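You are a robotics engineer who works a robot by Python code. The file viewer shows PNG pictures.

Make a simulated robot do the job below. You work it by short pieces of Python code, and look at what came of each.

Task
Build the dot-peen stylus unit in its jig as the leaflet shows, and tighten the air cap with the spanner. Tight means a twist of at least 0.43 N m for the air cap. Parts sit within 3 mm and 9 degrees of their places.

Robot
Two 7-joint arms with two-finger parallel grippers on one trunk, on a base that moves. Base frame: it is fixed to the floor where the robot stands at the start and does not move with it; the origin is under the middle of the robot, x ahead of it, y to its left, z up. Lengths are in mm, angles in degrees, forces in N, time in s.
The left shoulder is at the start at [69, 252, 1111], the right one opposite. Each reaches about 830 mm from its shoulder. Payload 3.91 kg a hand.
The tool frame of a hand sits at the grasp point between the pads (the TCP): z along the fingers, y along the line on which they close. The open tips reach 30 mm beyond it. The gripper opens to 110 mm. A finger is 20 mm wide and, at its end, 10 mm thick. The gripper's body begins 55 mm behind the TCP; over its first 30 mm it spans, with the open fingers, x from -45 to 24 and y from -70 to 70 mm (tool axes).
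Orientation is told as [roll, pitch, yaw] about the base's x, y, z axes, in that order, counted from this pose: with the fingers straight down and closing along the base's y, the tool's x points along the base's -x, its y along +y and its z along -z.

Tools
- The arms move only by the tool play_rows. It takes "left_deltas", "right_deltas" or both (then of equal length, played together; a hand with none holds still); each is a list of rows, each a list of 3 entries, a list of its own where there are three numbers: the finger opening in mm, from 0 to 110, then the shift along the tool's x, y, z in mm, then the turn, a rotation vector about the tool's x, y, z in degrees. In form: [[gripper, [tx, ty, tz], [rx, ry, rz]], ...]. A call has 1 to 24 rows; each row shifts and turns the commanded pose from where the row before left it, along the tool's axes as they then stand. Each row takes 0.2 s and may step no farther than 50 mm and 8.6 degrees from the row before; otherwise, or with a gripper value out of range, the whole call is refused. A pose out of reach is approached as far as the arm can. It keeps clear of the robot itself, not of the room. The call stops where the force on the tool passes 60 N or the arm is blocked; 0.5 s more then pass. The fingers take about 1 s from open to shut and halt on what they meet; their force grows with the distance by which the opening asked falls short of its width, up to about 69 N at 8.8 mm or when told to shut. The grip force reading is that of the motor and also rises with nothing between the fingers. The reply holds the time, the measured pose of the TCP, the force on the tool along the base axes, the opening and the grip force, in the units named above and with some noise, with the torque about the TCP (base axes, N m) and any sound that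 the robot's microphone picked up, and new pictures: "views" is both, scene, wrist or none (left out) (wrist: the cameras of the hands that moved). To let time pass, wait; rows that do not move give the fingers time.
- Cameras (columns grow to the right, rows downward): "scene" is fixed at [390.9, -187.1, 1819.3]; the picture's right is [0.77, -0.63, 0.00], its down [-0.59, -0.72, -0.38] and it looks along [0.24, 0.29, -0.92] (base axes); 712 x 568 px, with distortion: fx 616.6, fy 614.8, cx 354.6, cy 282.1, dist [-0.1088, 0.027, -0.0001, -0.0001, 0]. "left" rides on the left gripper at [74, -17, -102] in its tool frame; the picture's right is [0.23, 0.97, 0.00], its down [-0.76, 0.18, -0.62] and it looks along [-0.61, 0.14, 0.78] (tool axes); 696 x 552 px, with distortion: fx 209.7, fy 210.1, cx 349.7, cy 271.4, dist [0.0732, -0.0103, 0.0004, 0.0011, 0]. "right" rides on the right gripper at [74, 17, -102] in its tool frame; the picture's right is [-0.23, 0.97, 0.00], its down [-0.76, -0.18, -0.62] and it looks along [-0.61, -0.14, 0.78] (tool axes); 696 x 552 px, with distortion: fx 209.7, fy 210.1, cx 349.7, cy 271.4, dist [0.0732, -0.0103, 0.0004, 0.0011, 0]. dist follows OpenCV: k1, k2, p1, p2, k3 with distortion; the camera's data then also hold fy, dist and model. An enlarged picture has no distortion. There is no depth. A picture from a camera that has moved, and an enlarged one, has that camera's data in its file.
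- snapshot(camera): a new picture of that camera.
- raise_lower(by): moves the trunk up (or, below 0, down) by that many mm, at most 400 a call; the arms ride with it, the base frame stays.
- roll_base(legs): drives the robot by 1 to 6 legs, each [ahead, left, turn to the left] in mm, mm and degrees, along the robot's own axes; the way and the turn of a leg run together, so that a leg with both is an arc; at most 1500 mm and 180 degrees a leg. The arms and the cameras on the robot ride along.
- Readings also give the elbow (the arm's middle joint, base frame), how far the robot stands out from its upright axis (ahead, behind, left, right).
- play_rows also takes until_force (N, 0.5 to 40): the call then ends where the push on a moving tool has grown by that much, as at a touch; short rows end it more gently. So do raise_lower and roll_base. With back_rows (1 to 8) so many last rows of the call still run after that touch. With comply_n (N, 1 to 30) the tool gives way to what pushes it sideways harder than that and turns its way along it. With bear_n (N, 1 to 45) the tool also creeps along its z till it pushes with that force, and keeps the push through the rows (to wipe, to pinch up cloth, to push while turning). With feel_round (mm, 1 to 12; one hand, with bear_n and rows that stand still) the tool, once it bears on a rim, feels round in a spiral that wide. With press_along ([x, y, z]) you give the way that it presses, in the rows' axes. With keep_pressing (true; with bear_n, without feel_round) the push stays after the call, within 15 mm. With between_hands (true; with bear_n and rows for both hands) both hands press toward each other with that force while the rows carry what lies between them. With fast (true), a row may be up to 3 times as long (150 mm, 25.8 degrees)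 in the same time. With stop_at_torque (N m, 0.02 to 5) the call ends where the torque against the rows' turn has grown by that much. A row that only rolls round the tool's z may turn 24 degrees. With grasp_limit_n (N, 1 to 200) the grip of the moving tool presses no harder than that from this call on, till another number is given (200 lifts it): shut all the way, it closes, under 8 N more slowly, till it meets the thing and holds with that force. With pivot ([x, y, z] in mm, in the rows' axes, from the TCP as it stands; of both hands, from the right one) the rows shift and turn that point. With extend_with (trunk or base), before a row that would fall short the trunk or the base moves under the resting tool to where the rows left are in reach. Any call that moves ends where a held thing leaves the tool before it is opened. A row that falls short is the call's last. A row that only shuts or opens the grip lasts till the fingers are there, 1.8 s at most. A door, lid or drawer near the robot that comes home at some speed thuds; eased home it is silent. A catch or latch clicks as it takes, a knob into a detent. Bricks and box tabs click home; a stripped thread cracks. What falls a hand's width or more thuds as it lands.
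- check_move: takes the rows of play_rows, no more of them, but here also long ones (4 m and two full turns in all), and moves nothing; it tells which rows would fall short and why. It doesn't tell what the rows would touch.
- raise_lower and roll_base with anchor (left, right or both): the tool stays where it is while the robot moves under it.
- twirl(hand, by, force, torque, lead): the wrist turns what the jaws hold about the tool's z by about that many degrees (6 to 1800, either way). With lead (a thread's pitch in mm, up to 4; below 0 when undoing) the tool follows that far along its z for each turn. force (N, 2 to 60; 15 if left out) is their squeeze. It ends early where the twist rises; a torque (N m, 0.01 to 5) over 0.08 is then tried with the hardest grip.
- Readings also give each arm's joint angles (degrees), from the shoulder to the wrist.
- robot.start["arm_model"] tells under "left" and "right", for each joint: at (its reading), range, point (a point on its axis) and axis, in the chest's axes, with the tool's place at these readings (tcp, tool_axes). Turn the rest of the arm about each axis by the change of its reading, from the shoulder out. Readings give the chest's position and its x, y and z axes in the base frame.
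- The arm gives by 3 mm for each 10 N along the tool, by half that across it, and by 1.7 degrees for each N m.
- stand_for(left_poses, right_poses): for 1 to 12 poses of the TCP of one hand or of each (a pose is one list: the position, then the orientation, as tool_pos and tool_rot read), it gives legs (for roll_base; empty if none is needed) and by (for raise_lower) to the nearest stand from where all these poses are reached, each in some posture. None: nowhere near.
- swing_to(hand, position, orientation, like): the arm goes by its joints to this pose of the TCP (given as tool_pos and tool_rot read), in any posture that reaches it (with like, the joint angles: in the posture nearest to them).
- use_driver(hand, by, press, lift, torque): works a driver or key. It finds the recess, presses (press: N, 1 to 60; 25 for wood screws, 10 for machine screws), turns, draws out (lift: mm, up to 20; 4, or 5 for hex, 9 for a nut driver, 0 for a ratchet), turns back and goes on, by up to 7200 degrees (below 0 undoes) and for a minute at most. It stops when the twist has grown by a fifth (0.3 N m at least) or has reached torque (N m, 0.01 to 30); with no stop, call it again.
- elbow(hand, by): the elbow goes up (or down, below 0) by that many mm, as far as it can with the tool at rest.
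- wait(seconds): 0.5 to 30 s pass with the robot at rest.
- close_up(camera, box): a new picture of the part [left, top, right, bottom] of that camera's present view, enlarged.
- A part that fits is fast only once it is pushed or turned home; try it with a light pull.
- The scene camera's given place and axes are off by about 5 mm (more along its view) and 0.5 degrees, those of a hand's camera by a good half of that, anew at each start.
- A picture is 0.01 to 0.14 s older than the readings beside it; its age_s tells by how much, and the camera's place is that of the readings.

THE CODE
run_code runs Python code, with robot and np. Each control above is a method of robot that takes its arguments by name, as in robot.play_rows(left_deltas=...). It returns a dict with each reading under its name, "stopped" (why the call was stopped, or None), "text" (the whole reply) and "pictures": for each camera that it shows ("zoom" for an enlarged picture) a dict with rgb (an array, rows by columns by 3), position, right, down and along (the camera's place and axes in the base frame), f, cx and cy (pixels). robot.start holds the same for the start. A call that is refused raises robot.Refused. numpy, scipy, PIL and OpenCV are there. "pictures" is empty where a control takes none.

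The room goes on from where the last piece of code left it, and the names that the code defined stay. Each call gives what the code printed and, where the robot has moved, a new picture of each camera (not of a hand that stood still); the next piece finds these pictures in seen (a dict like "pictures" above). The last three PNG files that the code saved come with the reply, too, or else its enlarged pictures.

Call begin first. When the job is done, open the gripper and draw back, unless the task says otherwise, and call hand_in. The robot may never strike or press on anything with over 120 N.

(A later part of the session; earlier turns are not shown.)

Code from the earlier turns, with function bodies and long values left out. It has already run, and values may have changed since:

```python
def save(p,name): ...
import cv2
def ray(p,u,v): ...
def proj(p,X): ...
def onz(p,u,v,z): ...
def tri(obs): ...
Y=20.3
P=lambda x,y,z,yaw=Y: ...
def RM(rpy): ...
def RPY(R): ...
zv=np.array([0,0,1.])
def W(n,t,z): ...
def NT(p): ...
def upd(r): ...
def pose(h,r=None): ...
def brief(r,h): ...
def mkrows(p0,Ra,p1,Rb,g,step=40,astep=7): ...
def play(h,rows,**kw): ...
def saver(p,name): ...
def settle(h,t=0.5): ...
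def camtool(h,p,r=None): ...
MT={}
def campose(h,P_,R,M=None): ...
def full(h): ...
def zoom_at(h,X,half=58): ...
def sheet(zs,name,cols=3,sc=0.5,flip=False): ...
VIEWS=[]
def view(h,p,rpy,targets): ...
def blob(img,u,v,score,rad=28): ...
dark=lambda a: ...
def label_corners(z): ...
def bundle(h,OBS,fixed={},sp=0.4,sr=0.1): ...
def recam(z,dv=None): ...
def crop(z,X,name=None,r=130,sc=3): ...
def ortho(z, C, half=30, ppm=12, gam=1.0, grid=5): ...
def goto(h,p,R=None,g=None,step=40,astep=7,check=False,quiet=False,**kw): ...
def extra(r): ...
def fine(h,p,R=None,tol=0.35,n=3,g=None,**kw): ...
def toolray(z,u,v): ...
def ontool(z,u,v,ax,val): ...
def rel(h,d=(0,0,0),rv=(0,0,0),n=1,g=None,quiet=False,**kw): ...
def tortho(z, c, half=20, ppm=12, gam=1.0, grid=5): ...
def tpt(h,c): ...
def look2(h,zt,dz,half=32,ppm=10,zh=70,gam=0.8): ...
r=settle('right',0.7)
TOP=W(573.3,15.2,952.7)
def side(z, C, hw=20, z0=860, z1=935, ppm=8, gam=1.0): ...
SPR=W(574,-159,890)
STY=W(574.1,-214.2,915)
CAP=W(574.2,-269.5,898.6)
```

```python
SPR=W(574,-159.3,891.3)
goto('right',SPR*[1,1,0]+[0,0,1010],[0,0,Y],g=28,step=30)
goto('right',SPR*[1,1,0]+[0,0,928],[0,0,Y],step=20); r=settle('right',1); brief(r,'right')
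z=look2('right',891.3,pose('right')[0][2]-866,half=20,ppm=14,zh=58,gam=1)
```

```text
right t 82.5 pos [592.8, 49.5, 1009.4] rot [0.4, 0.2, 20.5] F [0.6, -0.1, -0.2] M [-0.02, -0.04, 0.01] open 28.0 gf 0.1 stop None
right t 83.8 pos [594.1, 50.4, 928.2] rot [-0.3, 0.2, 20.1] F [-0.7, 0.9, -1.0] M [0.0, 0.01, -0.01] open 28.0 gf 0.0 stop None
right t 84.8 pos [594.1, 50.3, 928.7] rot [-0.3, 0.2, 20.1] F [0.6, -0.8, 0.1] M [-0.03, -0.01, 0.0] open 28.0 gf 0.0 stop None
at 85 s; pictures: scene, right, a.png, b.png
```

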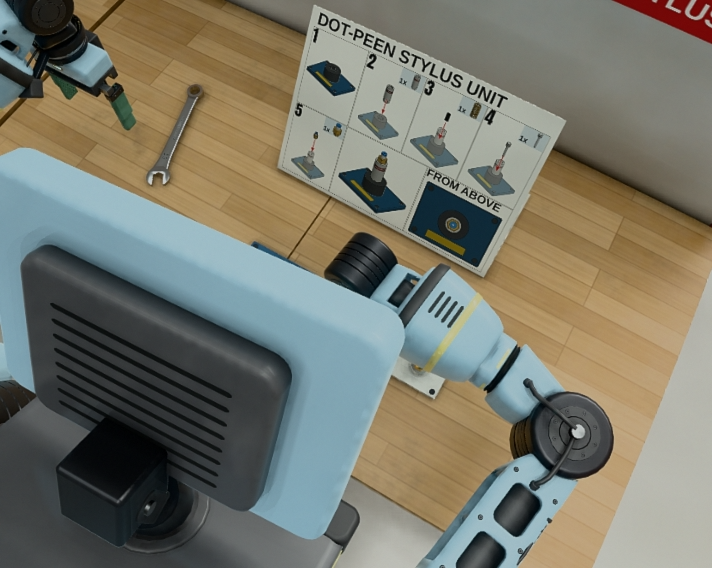

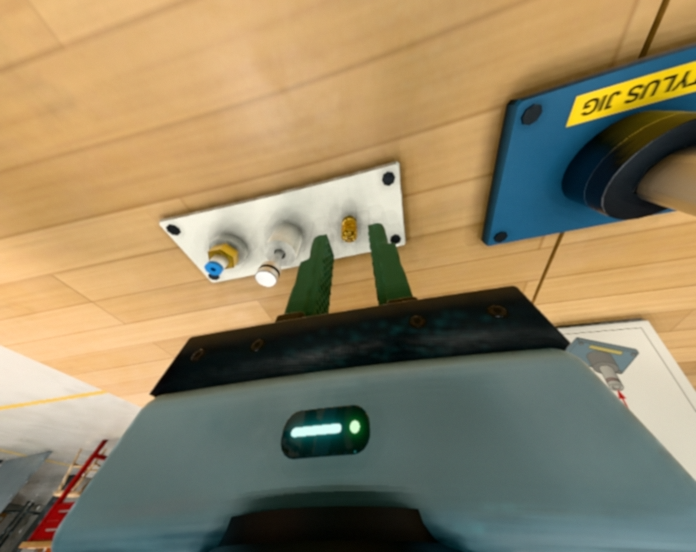

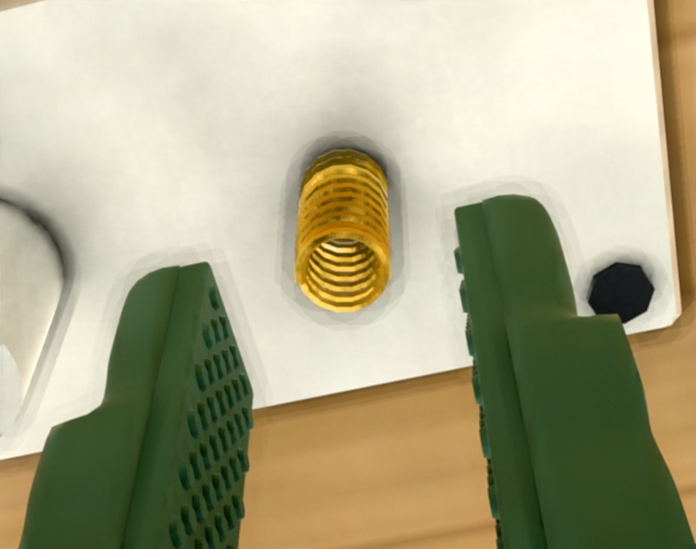

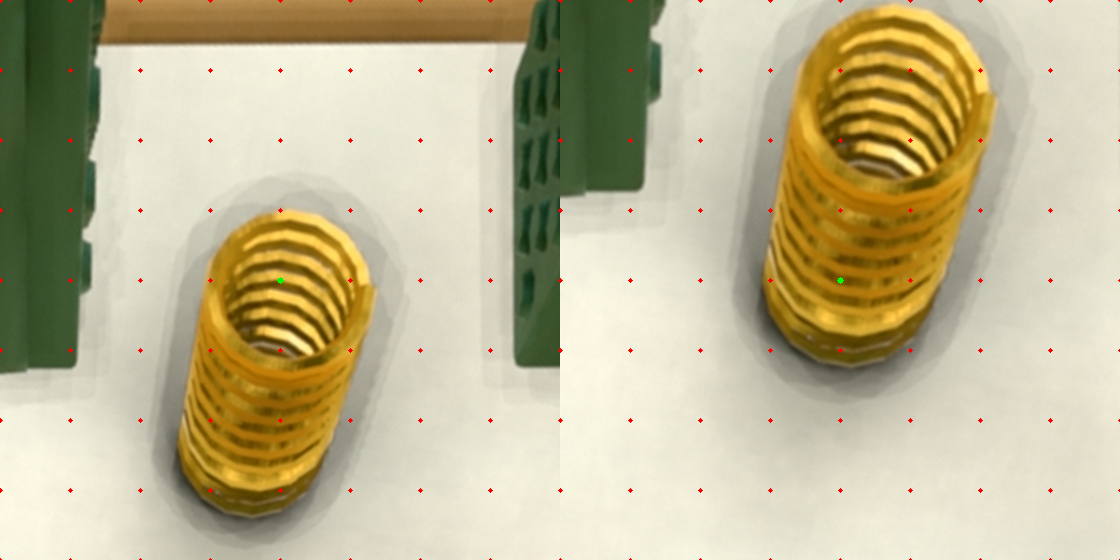

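```python
rel('right',(0.4,-0.7,16),n=3,g=22); r=settle('right',0.7); brief(r,'right')
z=look2('right',891.3,pose('right')[0][2]-866,half=20,ppm=14,zh=58,gam=1)
```

```text
right t 85.8 pos [594.4, 49.7, 913.5] rot [-0.3, 0.1, 20.1] F [0.4, 0.4, 0.0] M [0.03, 0.02, 0.0] open 21.7 gf 0.0 stop None
right t 86.5 pos [594.4, 49.8, 913.3] rot [-0.3, 0.2, 20.1] F [1.2, -0.6, -0.8] M [-0.02, -0.02, 0.04] open 21.7 gf 0.0 stop None
at 87 s; pictures: scene, right, a.png, b.png
```

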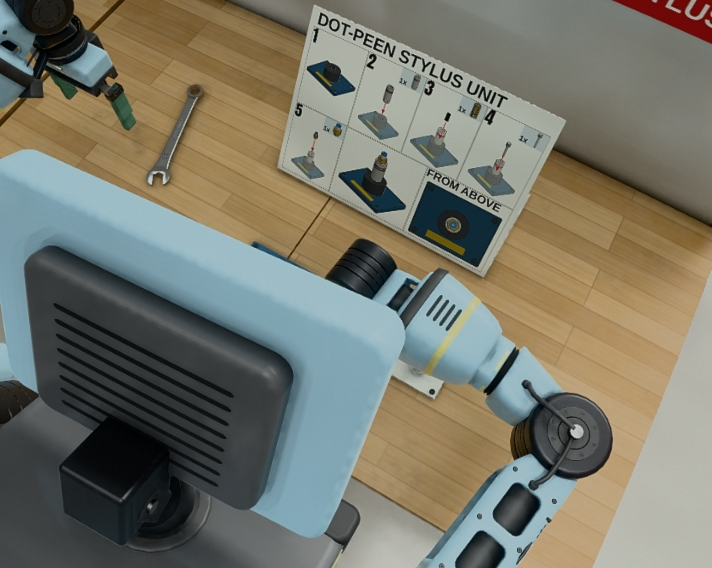

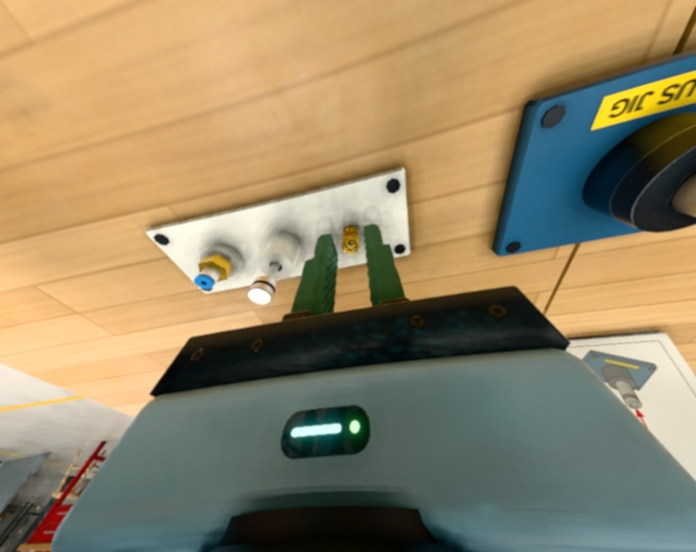

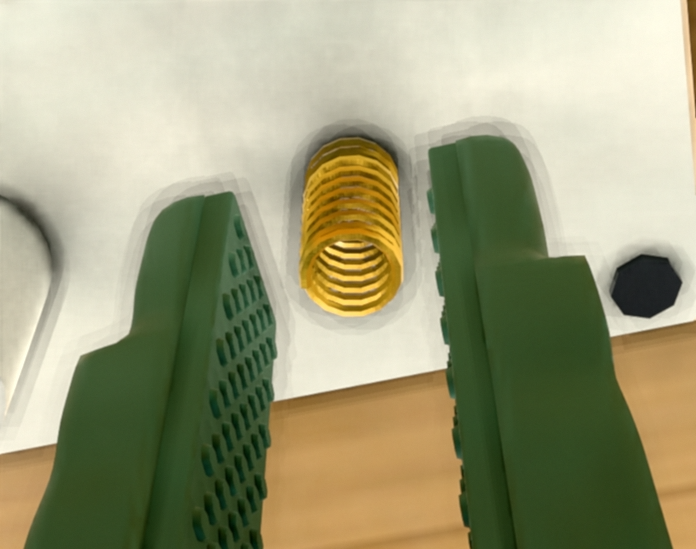

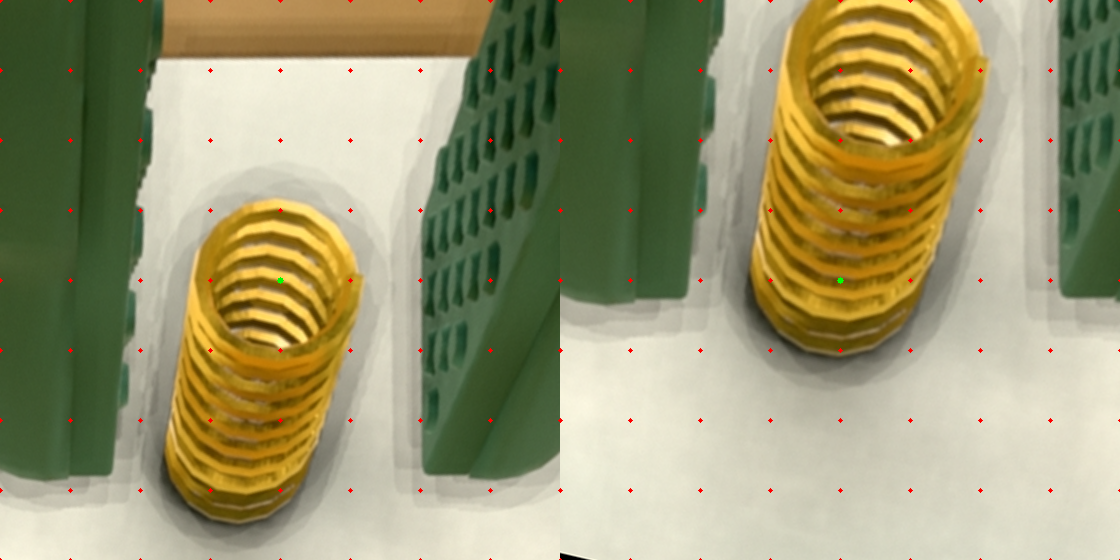

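```python
rel('right',(-0.2,0.2,1.5)); 
rel('right',g=0,grasp_limit_n=10); r=settle('right',0.7); brief(r,'right'); ZG=pose('right')[0][2]
rel('right',(0,0,-20),n=5); r=settle('right',0.5); brief(r,'right')
z=look2('right',pose('right')[0][2]-(ZG-891.3),ZG-866,half=20,ppm=14,zh=58,gam=1)
```

```text
right t 87.0 pos [594.6, 48.7, 909.4] rot [-0.3, 0.2, 20.1] F [-0.4, 0.0, -0.1] M [-0.01, 0.01, -0.02] open 21.7 gf 0.2 stop None
right t 88.6 pos [593.9, 49.9, 910.8] rot [-0.3, 0.2, 20.1] F [0.3, 0.2, -0.4] M [-0.05, -0.01, -0.05] open 11.8 gf 10.4 stop None
right t 89.3 pos [593.9, 49.8, 910.8] rot [-0.3, 0.2, 20.1] F [-0.3, -0.3, 0.4] M [-0.02, -0.02, 0.0] open 11.8 gf 10.7 stop None
right t 90.7 pos [594.6, 49.5, 931.1] rot [-0.3, 0.2, 20.1] F [1.7, 0.2, 0.0] M [0.02, 0.02, 0.01] open 11.8 gf 10.4 stop None
right t 91.2 pos [594.7, 49.5, 931.1] rot [-0.3, 0.2, 20.1] F [-0.8, 0.4, -0.1] M [0.02, 0.02, 0.01] open 11.8 gf 10.8 stop None
at 91 s; pictures: scene, right, a.png, b.png
```

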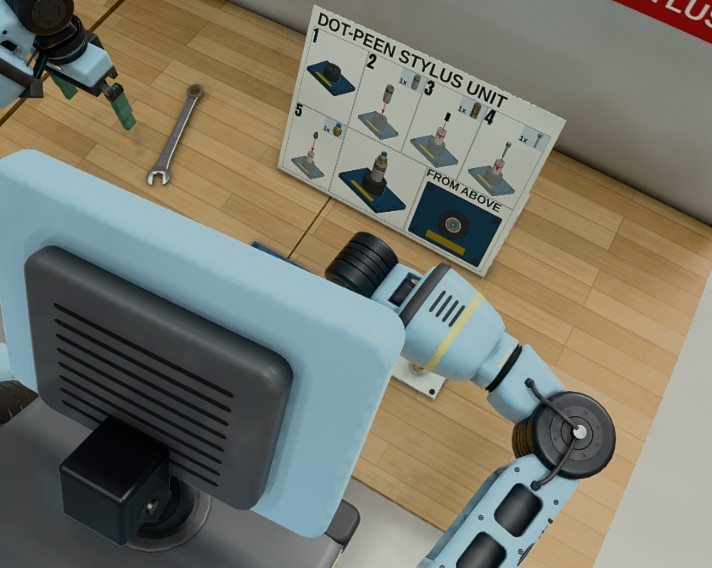

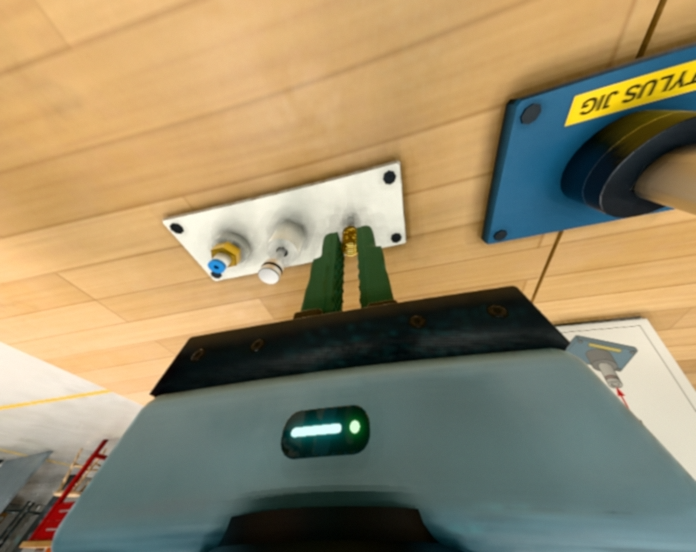

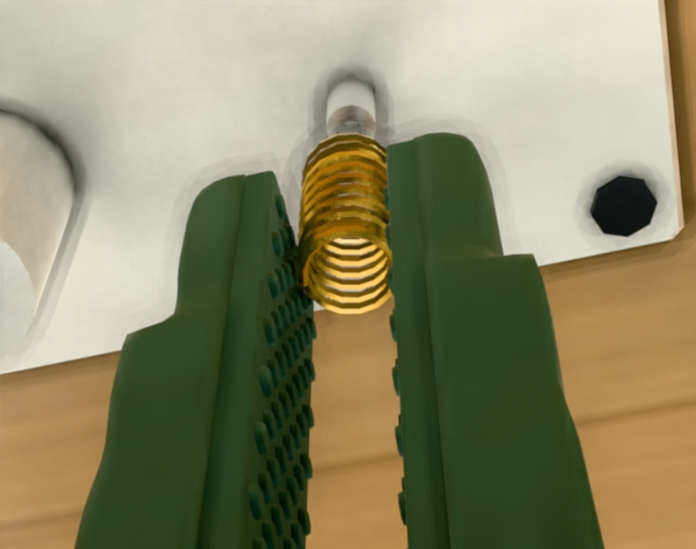

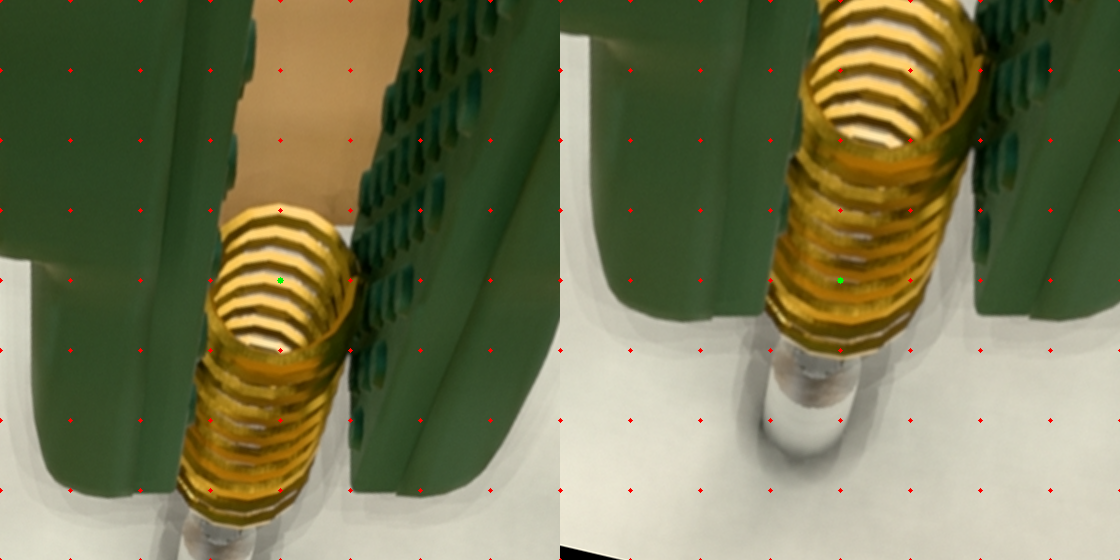

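```python
SB=ZG-866
goto('right',pose('right')[0]*[1,1,0]+[0,0,1025],[0,0,Y],step=25)
goto('right',TOP*[1,1,0]+[0,0,1025],[0,0,Y],step=25)
goto('right',TOP*[1,1,0]+[0,0,952.7+SB+7],[0,0,Y],step=8); r=settle('right',1); brief(r,'right')
z=look2('right',952.7,SB,half=20,ppm=14,zh=58,gam=1)
```

```text
right t 92.6 pos [593.7, 47.5, 1026.9] rot [-0.3, -0.1, 20.4] F [-0.2, 0.6, -0.6] M [-0.01, 0.02, 0.01] open 11.8 gf 11.1 stop None
right t 95.4 pos [530.8, 213.2, 1024.1] rot [0.0, -0.3, 20.5] F [0.5, 0.9, 0.1] M [0.0, 0.0, -0.02] open 11.8 gf 10.5 stop None
right t 96.5 pos [532.9, 213.9, 1004.5] rot [0.4, 0.2, 20.0] F [-0.6, 0.0, -0.1] M [-0.02, 0.02, -0.04] open 11.8 gf 10.0 stop None
right t 97.5 pos [532.8, 213.5, 1004.6] rot [0.4, 0.1, 20.0] F [0.7, 0.3, 0.7] M [0.01, 0.02, 0.02] open 11.8 gf 10.6 stop None
at 98 s; pictures: scene, right, a.png, b.png
```

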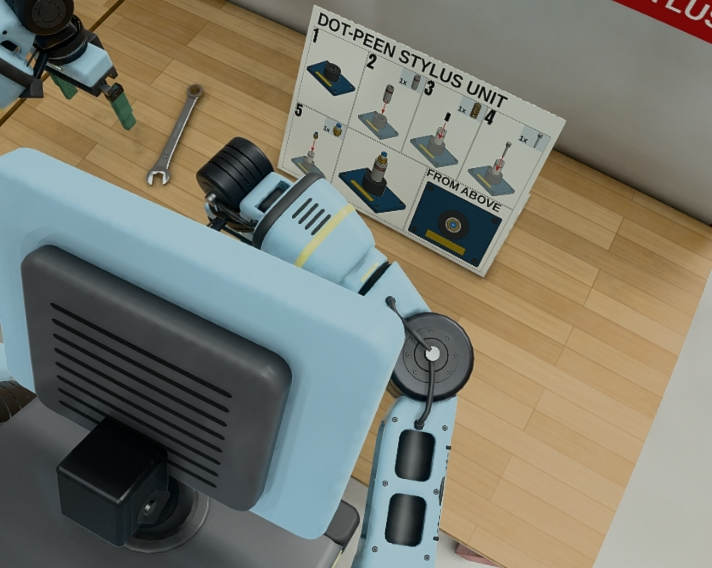

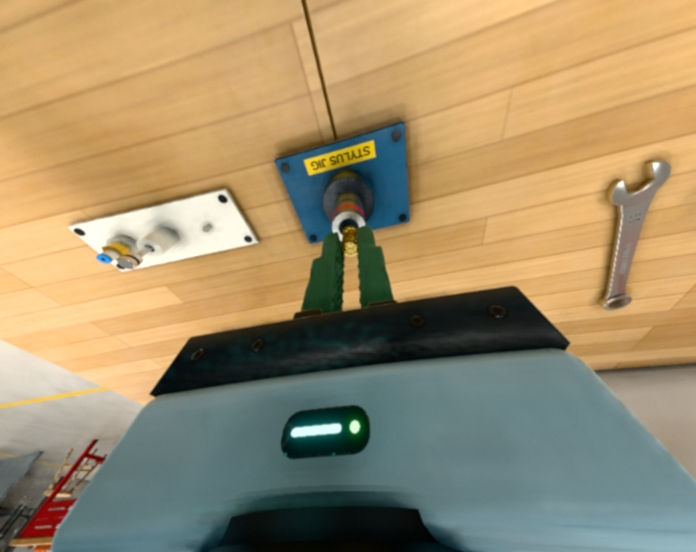

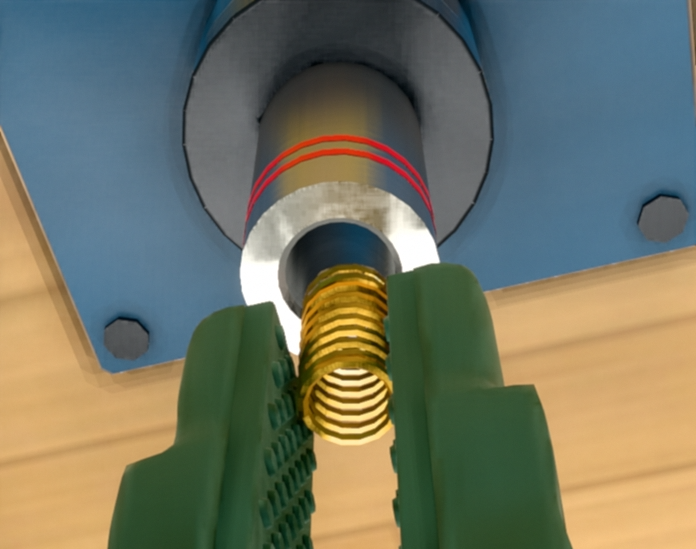

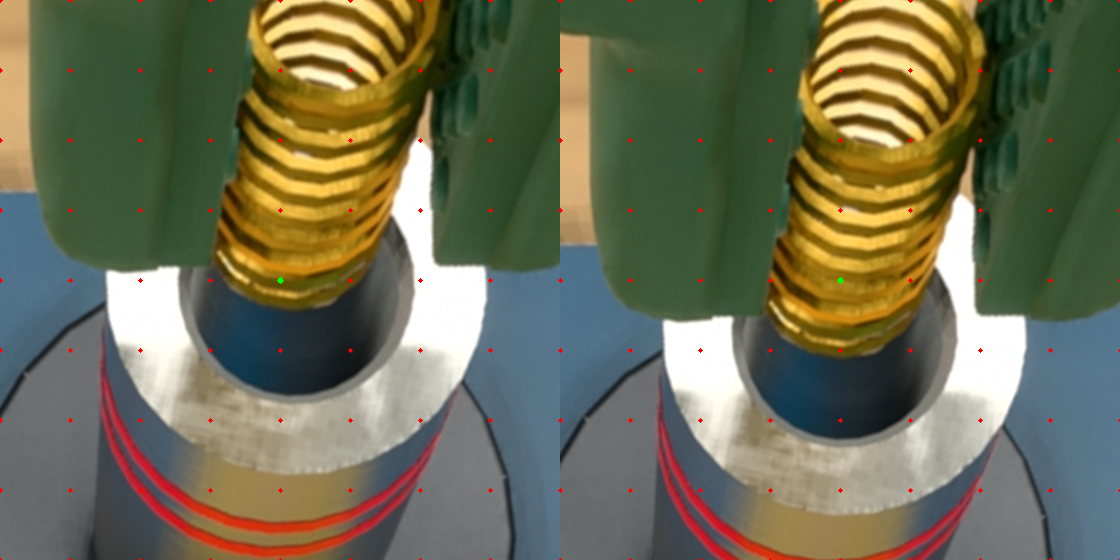

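```python
rel('right',(0.9,-1.1,5),n=2); r=settle('right',0.7); brief(r,'right')
z=look2('right',952.7,SB,half=20,ppm=14,zh=58,gam=1)
```

```text
right t 98.4 pos [532.8, 212.6, 999.5] rot [0.4, 0.1, 20.0] F [-0.6, 0.5, 0.2] M [-0.03, 0.0, 0.0] open 11.8 gf 10.7 stop None
right t 99.1 pos [532.7, 212.8, 999.4] rot [0.4, 0.1, 20.0] F [-0.3, 1.0, -0.5] M [0.02, -0.02, 0.06] open 11.8 gf 10.9 stop None
at 99 s; pictures: scene, right, a.png, b.png
```

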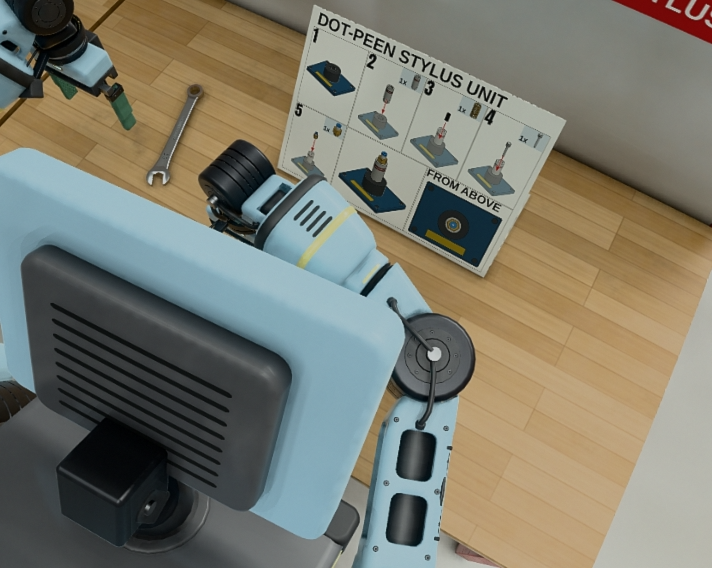

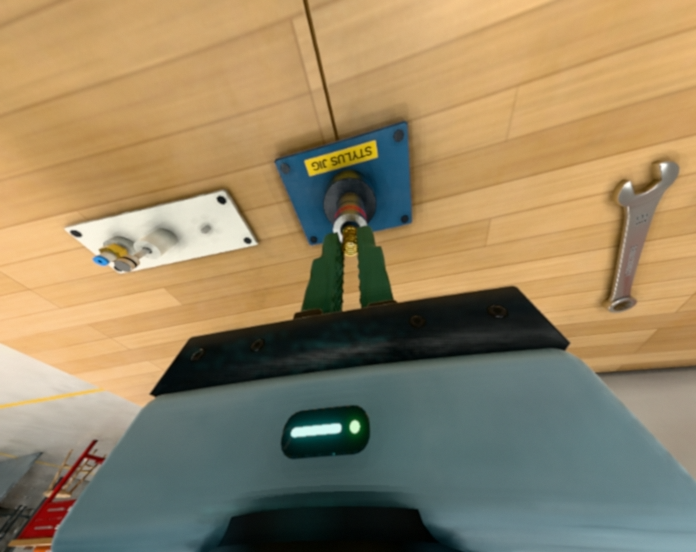

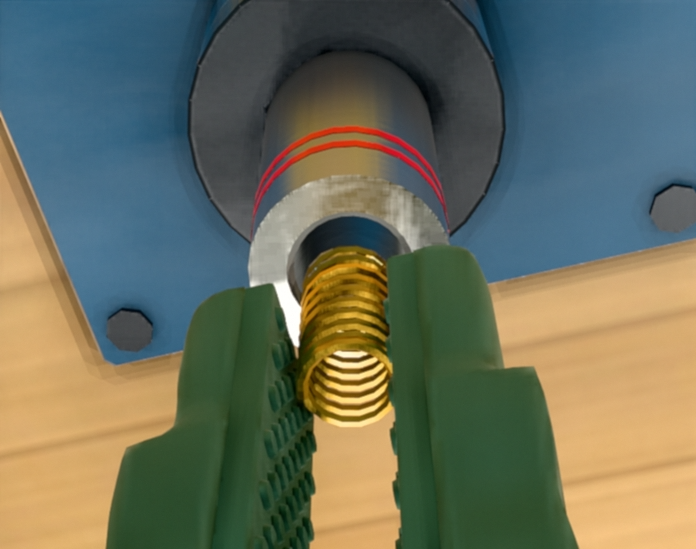

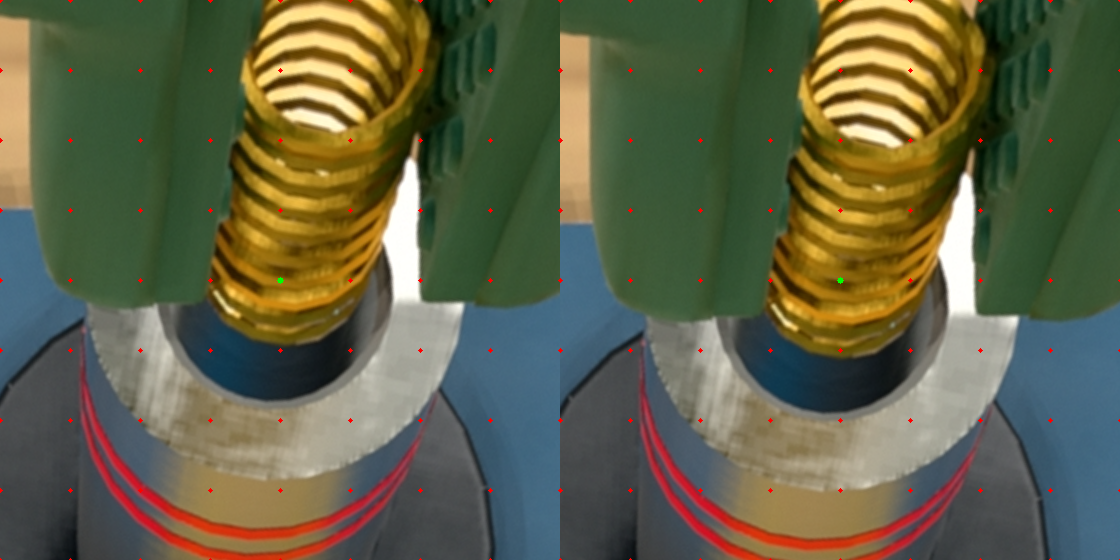

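```python
rel('right',(1.0,0.3,0)); 
rel('right',(0,0,14.5),n=10,until_force=3); r=settle('right',0.7); brief(r,'right')
z=look2('right',952.7,ZG-891.3,half=20,ppm=14,zh=58,gam=1)
```

```text
right t 99.4 pos [532.0, 211.9, 999.8] rot [0.4, 0.1, 20.0] F [0.8, -0.5, 0.4] M [-0.02, 0.0, -0.01] open 11.8 gf 10.2 stop None
right t 101.7 pos [531.9, 213.2, 986.9] rot [0.4, 0.1, 20.0] F [0.4, -0.2, -0.2] M [0.06, -0.01, 0.02] open 11.8 gf 10.2 stop None
right t 102.4 pos [532.0, 213.2, 986.7] rot [0.4, 0.1, 20.0] F [0.4, -0.5, -0.9] M [0.01, 0.02, -0.02] open 11.8 gf 10.6 stop None
at 102 s; pictures: scene, right, a.png, b.png
```

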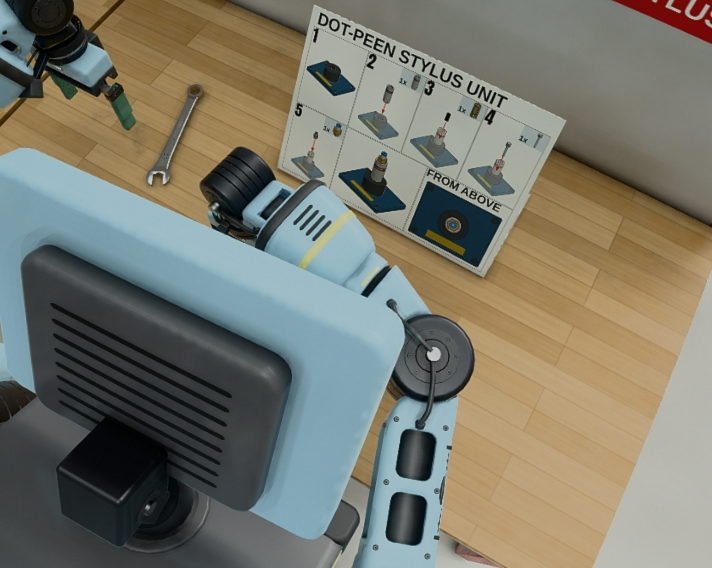

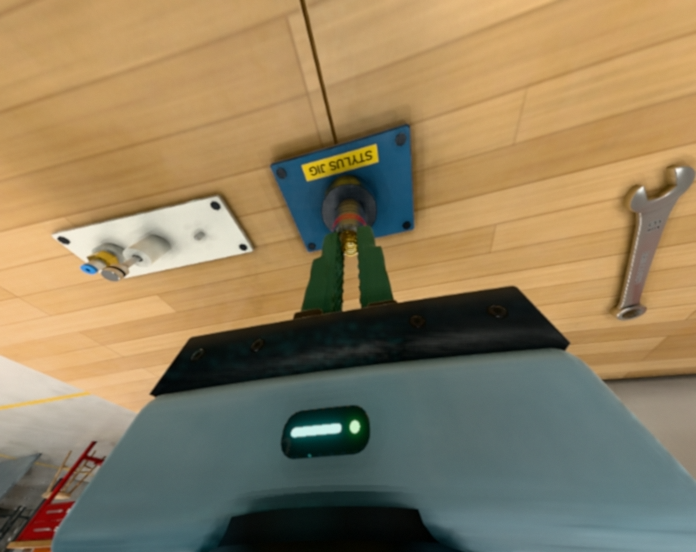

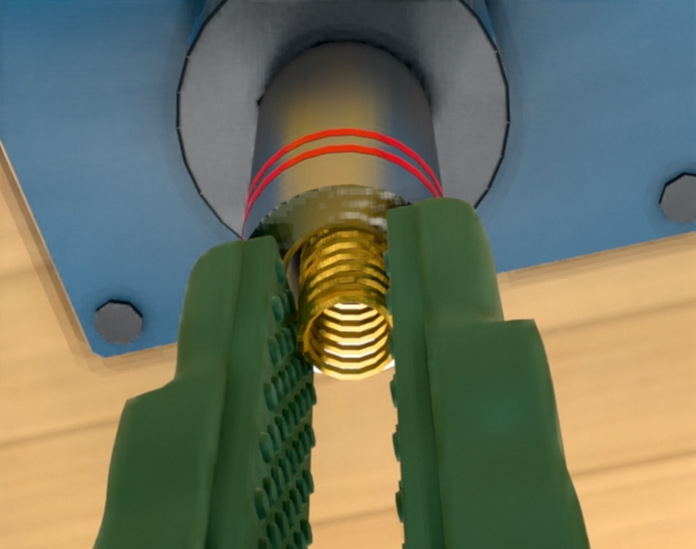

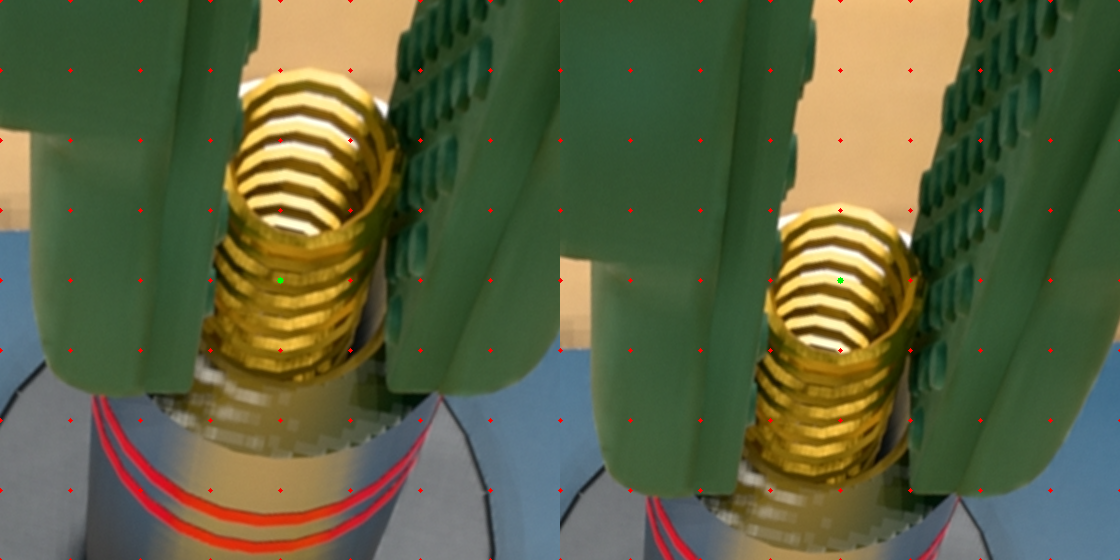

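```python
rel('right',(-0.4,0,2.2),n=2,until_force=3)
rel('right',g=26); r=settle('right',0.7); brief(r,'right')
rel('right',(0,0,-25),n=2,g=40)
# camera straight above the bore
def cam_over(h,X,zt,yaw,g=None):
    R=RM([0,0,yaw]); off=R@MT[h][0]; return goto(h,np.array([X[0]-off[0],X[1]-off[1],zt]),R,g=g,step=25)
cam_over('right',TOP,1000,Y+10); r=settle('right',0.7); brief(r,'right')
z=zoom_at('right',TOP-[0,0,20],half=58); z['rgb']=(255*(z['rgb']/255.)**0.6).astype(np.uint8); save(z,'a.png')
```

```text
right t 103.2 pos [533.1, 213.9, 983.7] rot [0.3, 0.2, 20.0] F [-0.8, 0.1, 0.5] M [0.0, 0.02, -0.03] open 11.8 gf 10.5 stop None
right t 103.8 pos [533.1, 213.9, 983.7] rot [0.4, 0.2, 19.9] F [-0.5, -0.1, 0.6] M [0.0, 0.0, 0.01] open 25.9 gf 0.1 stop None
right t 104.5 pos [533.1, 213.9, 983.7] rot [0.4, 0.2, 20.0] F [-0.3, -0.2, -0.3] M [0.03, 0.02, 0.01] open 25.9 gf 0.1 stop None
right t 105.3 pos [533.7, 213.2, 1008.6] rot [0.4, 0.2, 20.0] F [-0.3, -0.3, -1.2] M [-0.01, -0.02, -0.03] open 39.8 gf 0.0 stop None
right t 105.9 pos [544.3, 217.3, 1007.8] rot [0.3, 0.3, 21.5] F [0.3, 0.1, -0.2] M [0.0, -0.01, -0.03] open 39.8 gf 0.1 stop None
  >> right hand out of reach, approached as far as the arm can: row 1 (row 1: the arm would meet the robot's body; short by 7.0 mm and 1.0 degrees)
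right t 106.6 pos [544.7, 217.5, 1007.8] rot [0.4, 0.3, 21.5] F [0.3, -0.4, 0.2] M [-0.03, 0.01, -0.03] open 39.8 gf 0.0 stop None
at 107 s; pictures: scene, right, a.png
```

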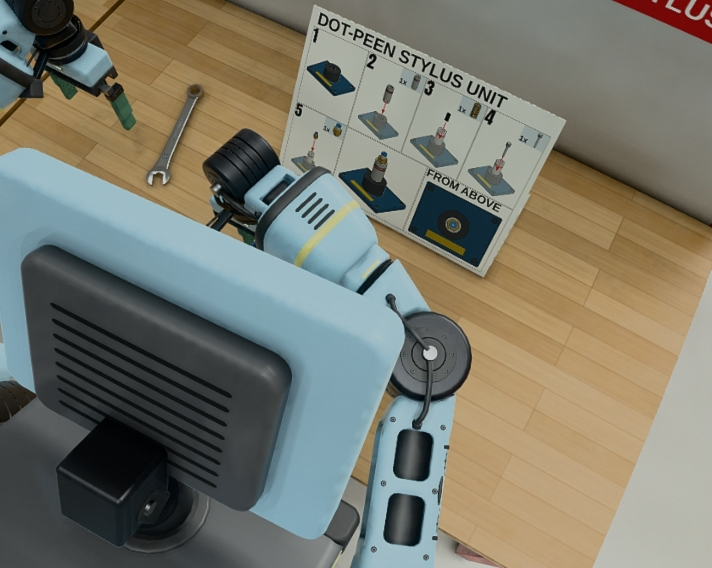

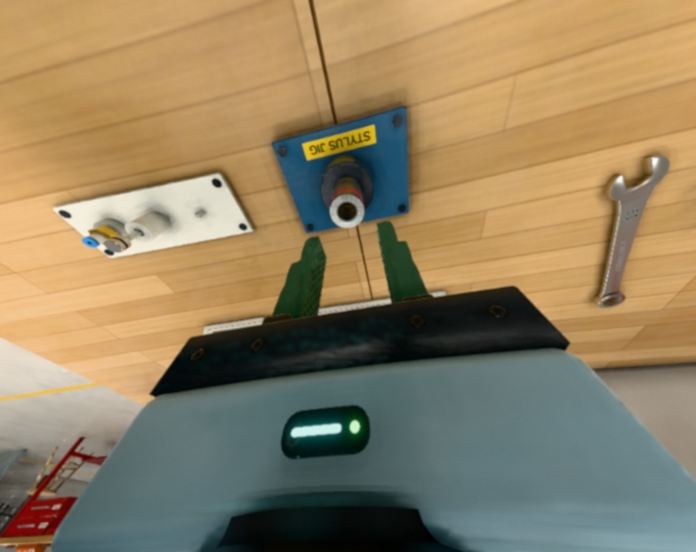

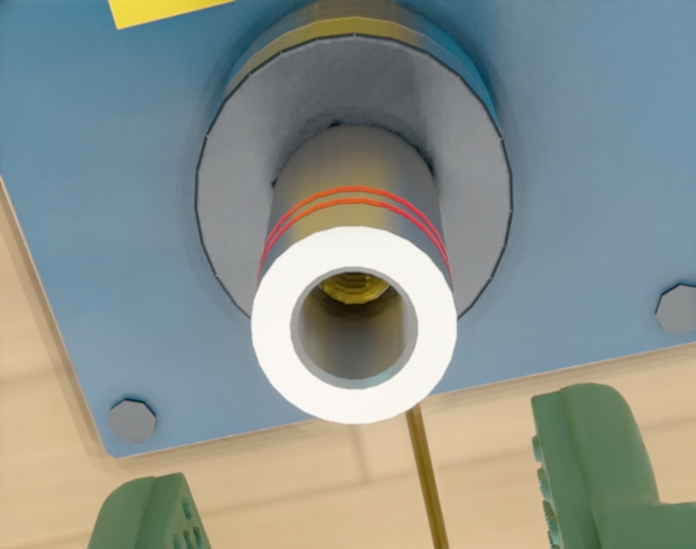

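```python
goto('right',W(575,-80,1040),[0,0,Y],step=25)
r=upd(robot.roll_base(legs=[[0,90,0]])); print(r['robot x, y, heading']); brief(r,'right'); extra(r)
cam_over('right',TOP,1005,Y+10); r=settle('right',0.7); brief(r,'right')
z=zoom_at('right',TOP-[0,0,20],half=58); z['rgb']=(255*(z['rgb']/255.)**0.6).astype(np.uint8); save(z,'a.png')
sheet([ortho(z,TOP,half=20,ppm=14)],'b.png',sc=1,cols=1)
```

```text
right t 108.0 pos [567.3, 124.4, 1039.7] rot [0.2, -0.4, 20.3] F [-0.4, -0.9, -1.0] M [-0.04, -0.01, -0.04] open 39.8 gf 0.0 stop None
[123.5, -8.2, 20.8]
right t 109.8 pos [534.8, 209.1, 1038.6] rot [0.1, -0.3, 20.4] F [0.4, -0.5, -0.2] M [0.02, 0.01, 0.0] open 39.8 gf 0.1 stop None
right t 111.0 pos [607.5, 238.0, 1005.4] rot [0.0, 0.2, 30.3] F [0.4, -0.2, 0.4] M [-0.01, -0.03, 0.03] open 39.8 gf 0.0 stop None
right t 111.7 pos [608.0, 237.6, 1005.1] rot [0.0, 0.1, 30.2] F [0.1, 0.4, 0.0] M [-0.02, -0.02, -0.04] open 39.8 gf 0.0 stop None
at 112 s; pictures: scene, right, left, a.png, b.png
```

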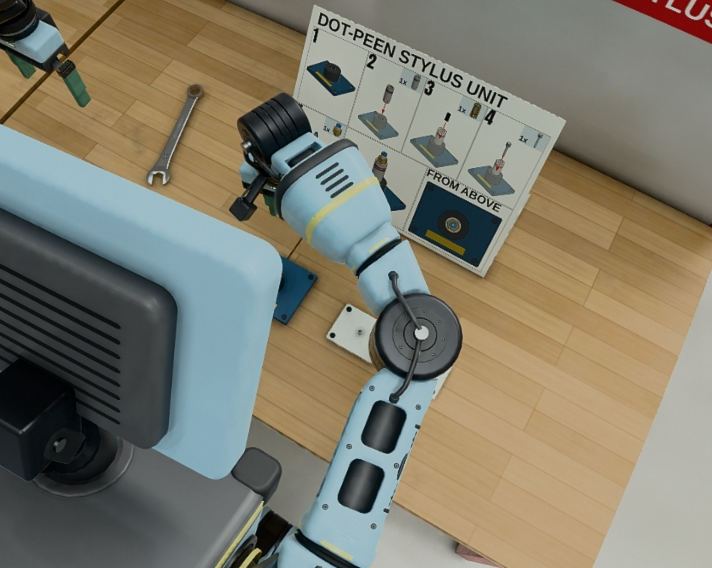

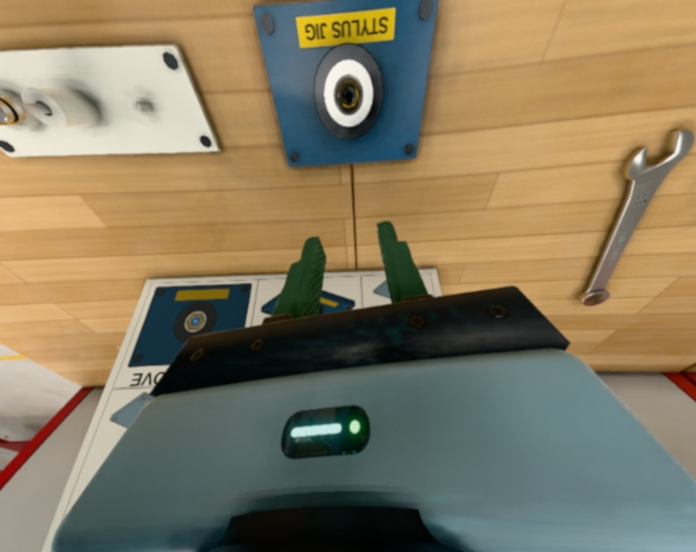

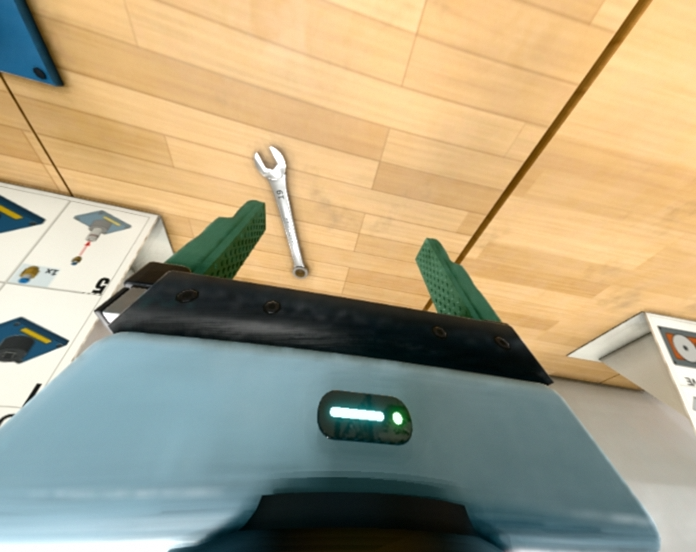

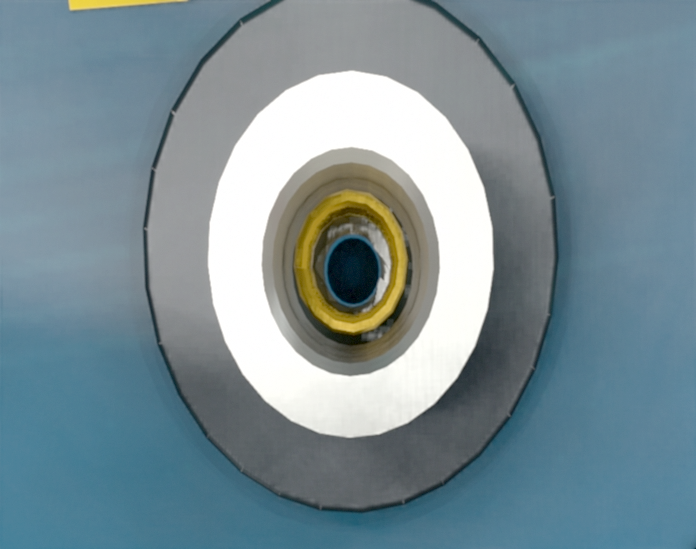

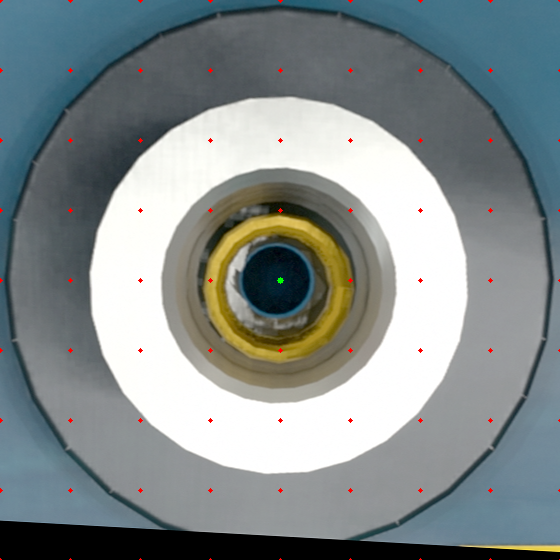

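```python
STY=W(573.8,-215.5,926)
goto('right',W(600,-80,1030),[0,0,Y],g=28,step=30)
goto('right',STY*[1,1,0]+[0,0,1000],[0,0,Y],step=30)
goto('right',STY*[1,1,0]+[0,0,962],[0,0,Y],step=15); r=settle('right',1); brief(r,'right')
z=look2('right',926,pose('right')[0][2]-895,half=20,ppm=14,zh=58,gam=1)
```

```text
right t 113.0 pos [590.3, 134.9, 1031.0] rot [-0.1, -0.1, 20.5] F [0.7, -0.6, -0.2] M [0.01, 0.0, 0.0] open 27.2 gf 0.1 stop None
right t 114.5 pos [613.3, -4.4, 1001.4] rot [0.2, 0.1, 20.4] F [0.4, -0.1, 0.3] M [0.05, 0.02, -0.01] open 28.1 gf 0.0 stop None
right t 115.4 pos [612.1, -4.2, 960.5] rot [-0.4, 0.1, 20.4] F [-0.1, 0.3, 0.1] M [0.0, -0.03, -0.01] open 28.1 gf 0.1 stop None
right t 116.4 pos [613.1, -3.3, 959.6] rot [-0.4, 0.0, 20.4] F [0.3, 0.0, 0.0] M [-0.02, 0.02, -0.01] open 28.1 gf 0.1 stop None
at 116 s; pictures: scene, right, a.png, b.png
```

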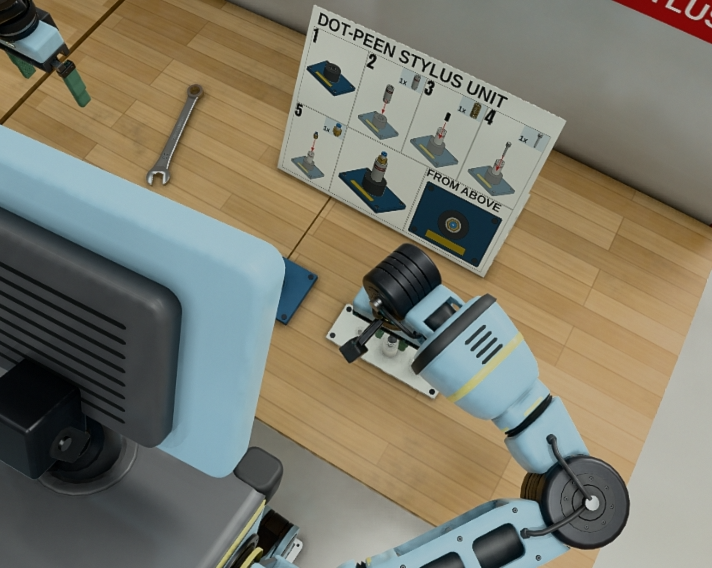

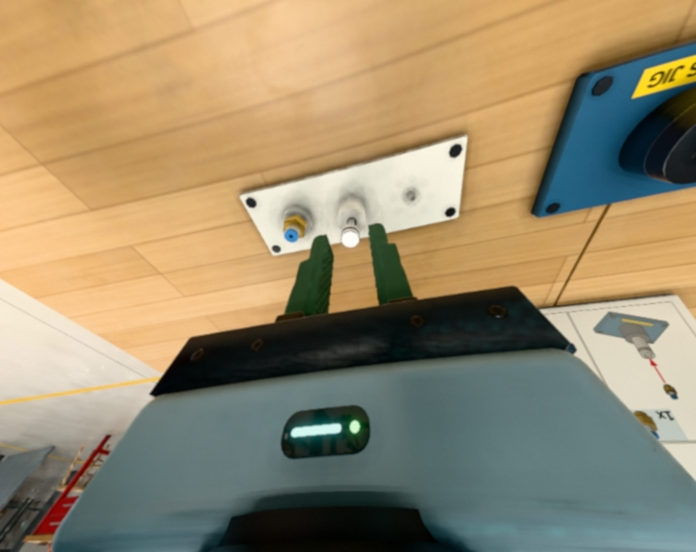

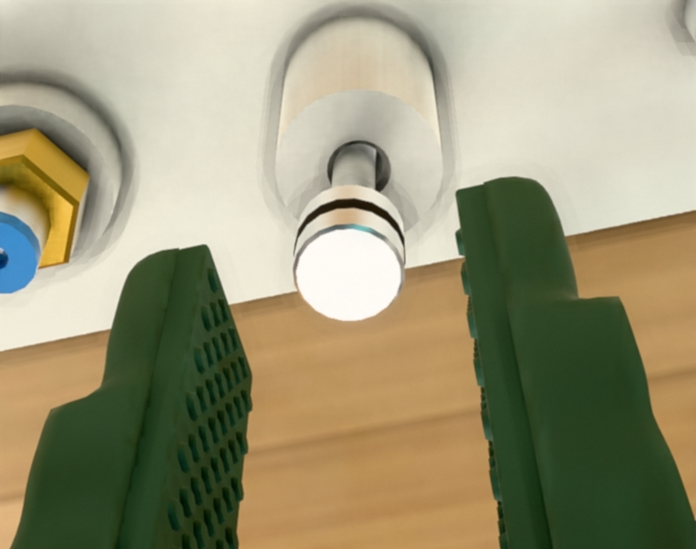

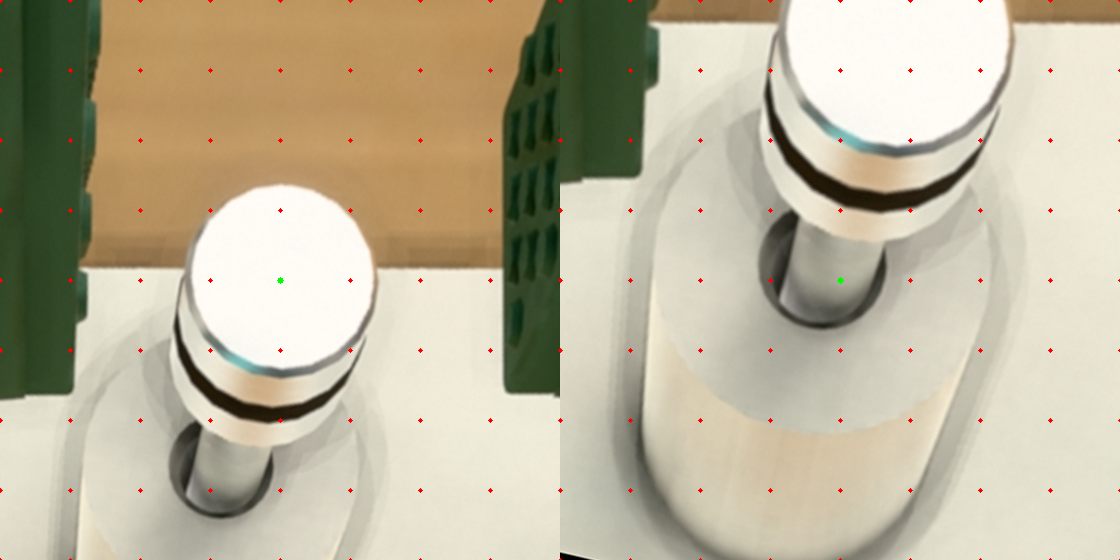

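```python
rel('right',(-0.3,0.1,12),n=3,g=24); r=settle('right',0.7); brief(r,'right')
z=look2('right',926,pose('right')[0][2]-895,half=20,ppm=14,zh=58,gam=1)
```

```text
right t 117.6 pos [613.8, -2.6, 948.9] rot [-0.3, 0.1, 20.4] F [-0.3, -0.2, -0.3] M [0.0, 0.02, 0.0] open 28.1 gf 0.2 stop None
right t 118.3 pos [613.9, -2.6, 949.0] rot [-0.3, 0.1, 20.4] F [-0.3, -0.3, -0.2] M [-0.02, 0.0, 0.04] open 23.3 gf 0.0 stop None
at 118 s; pictures: scene, right, a.png, b.png
```

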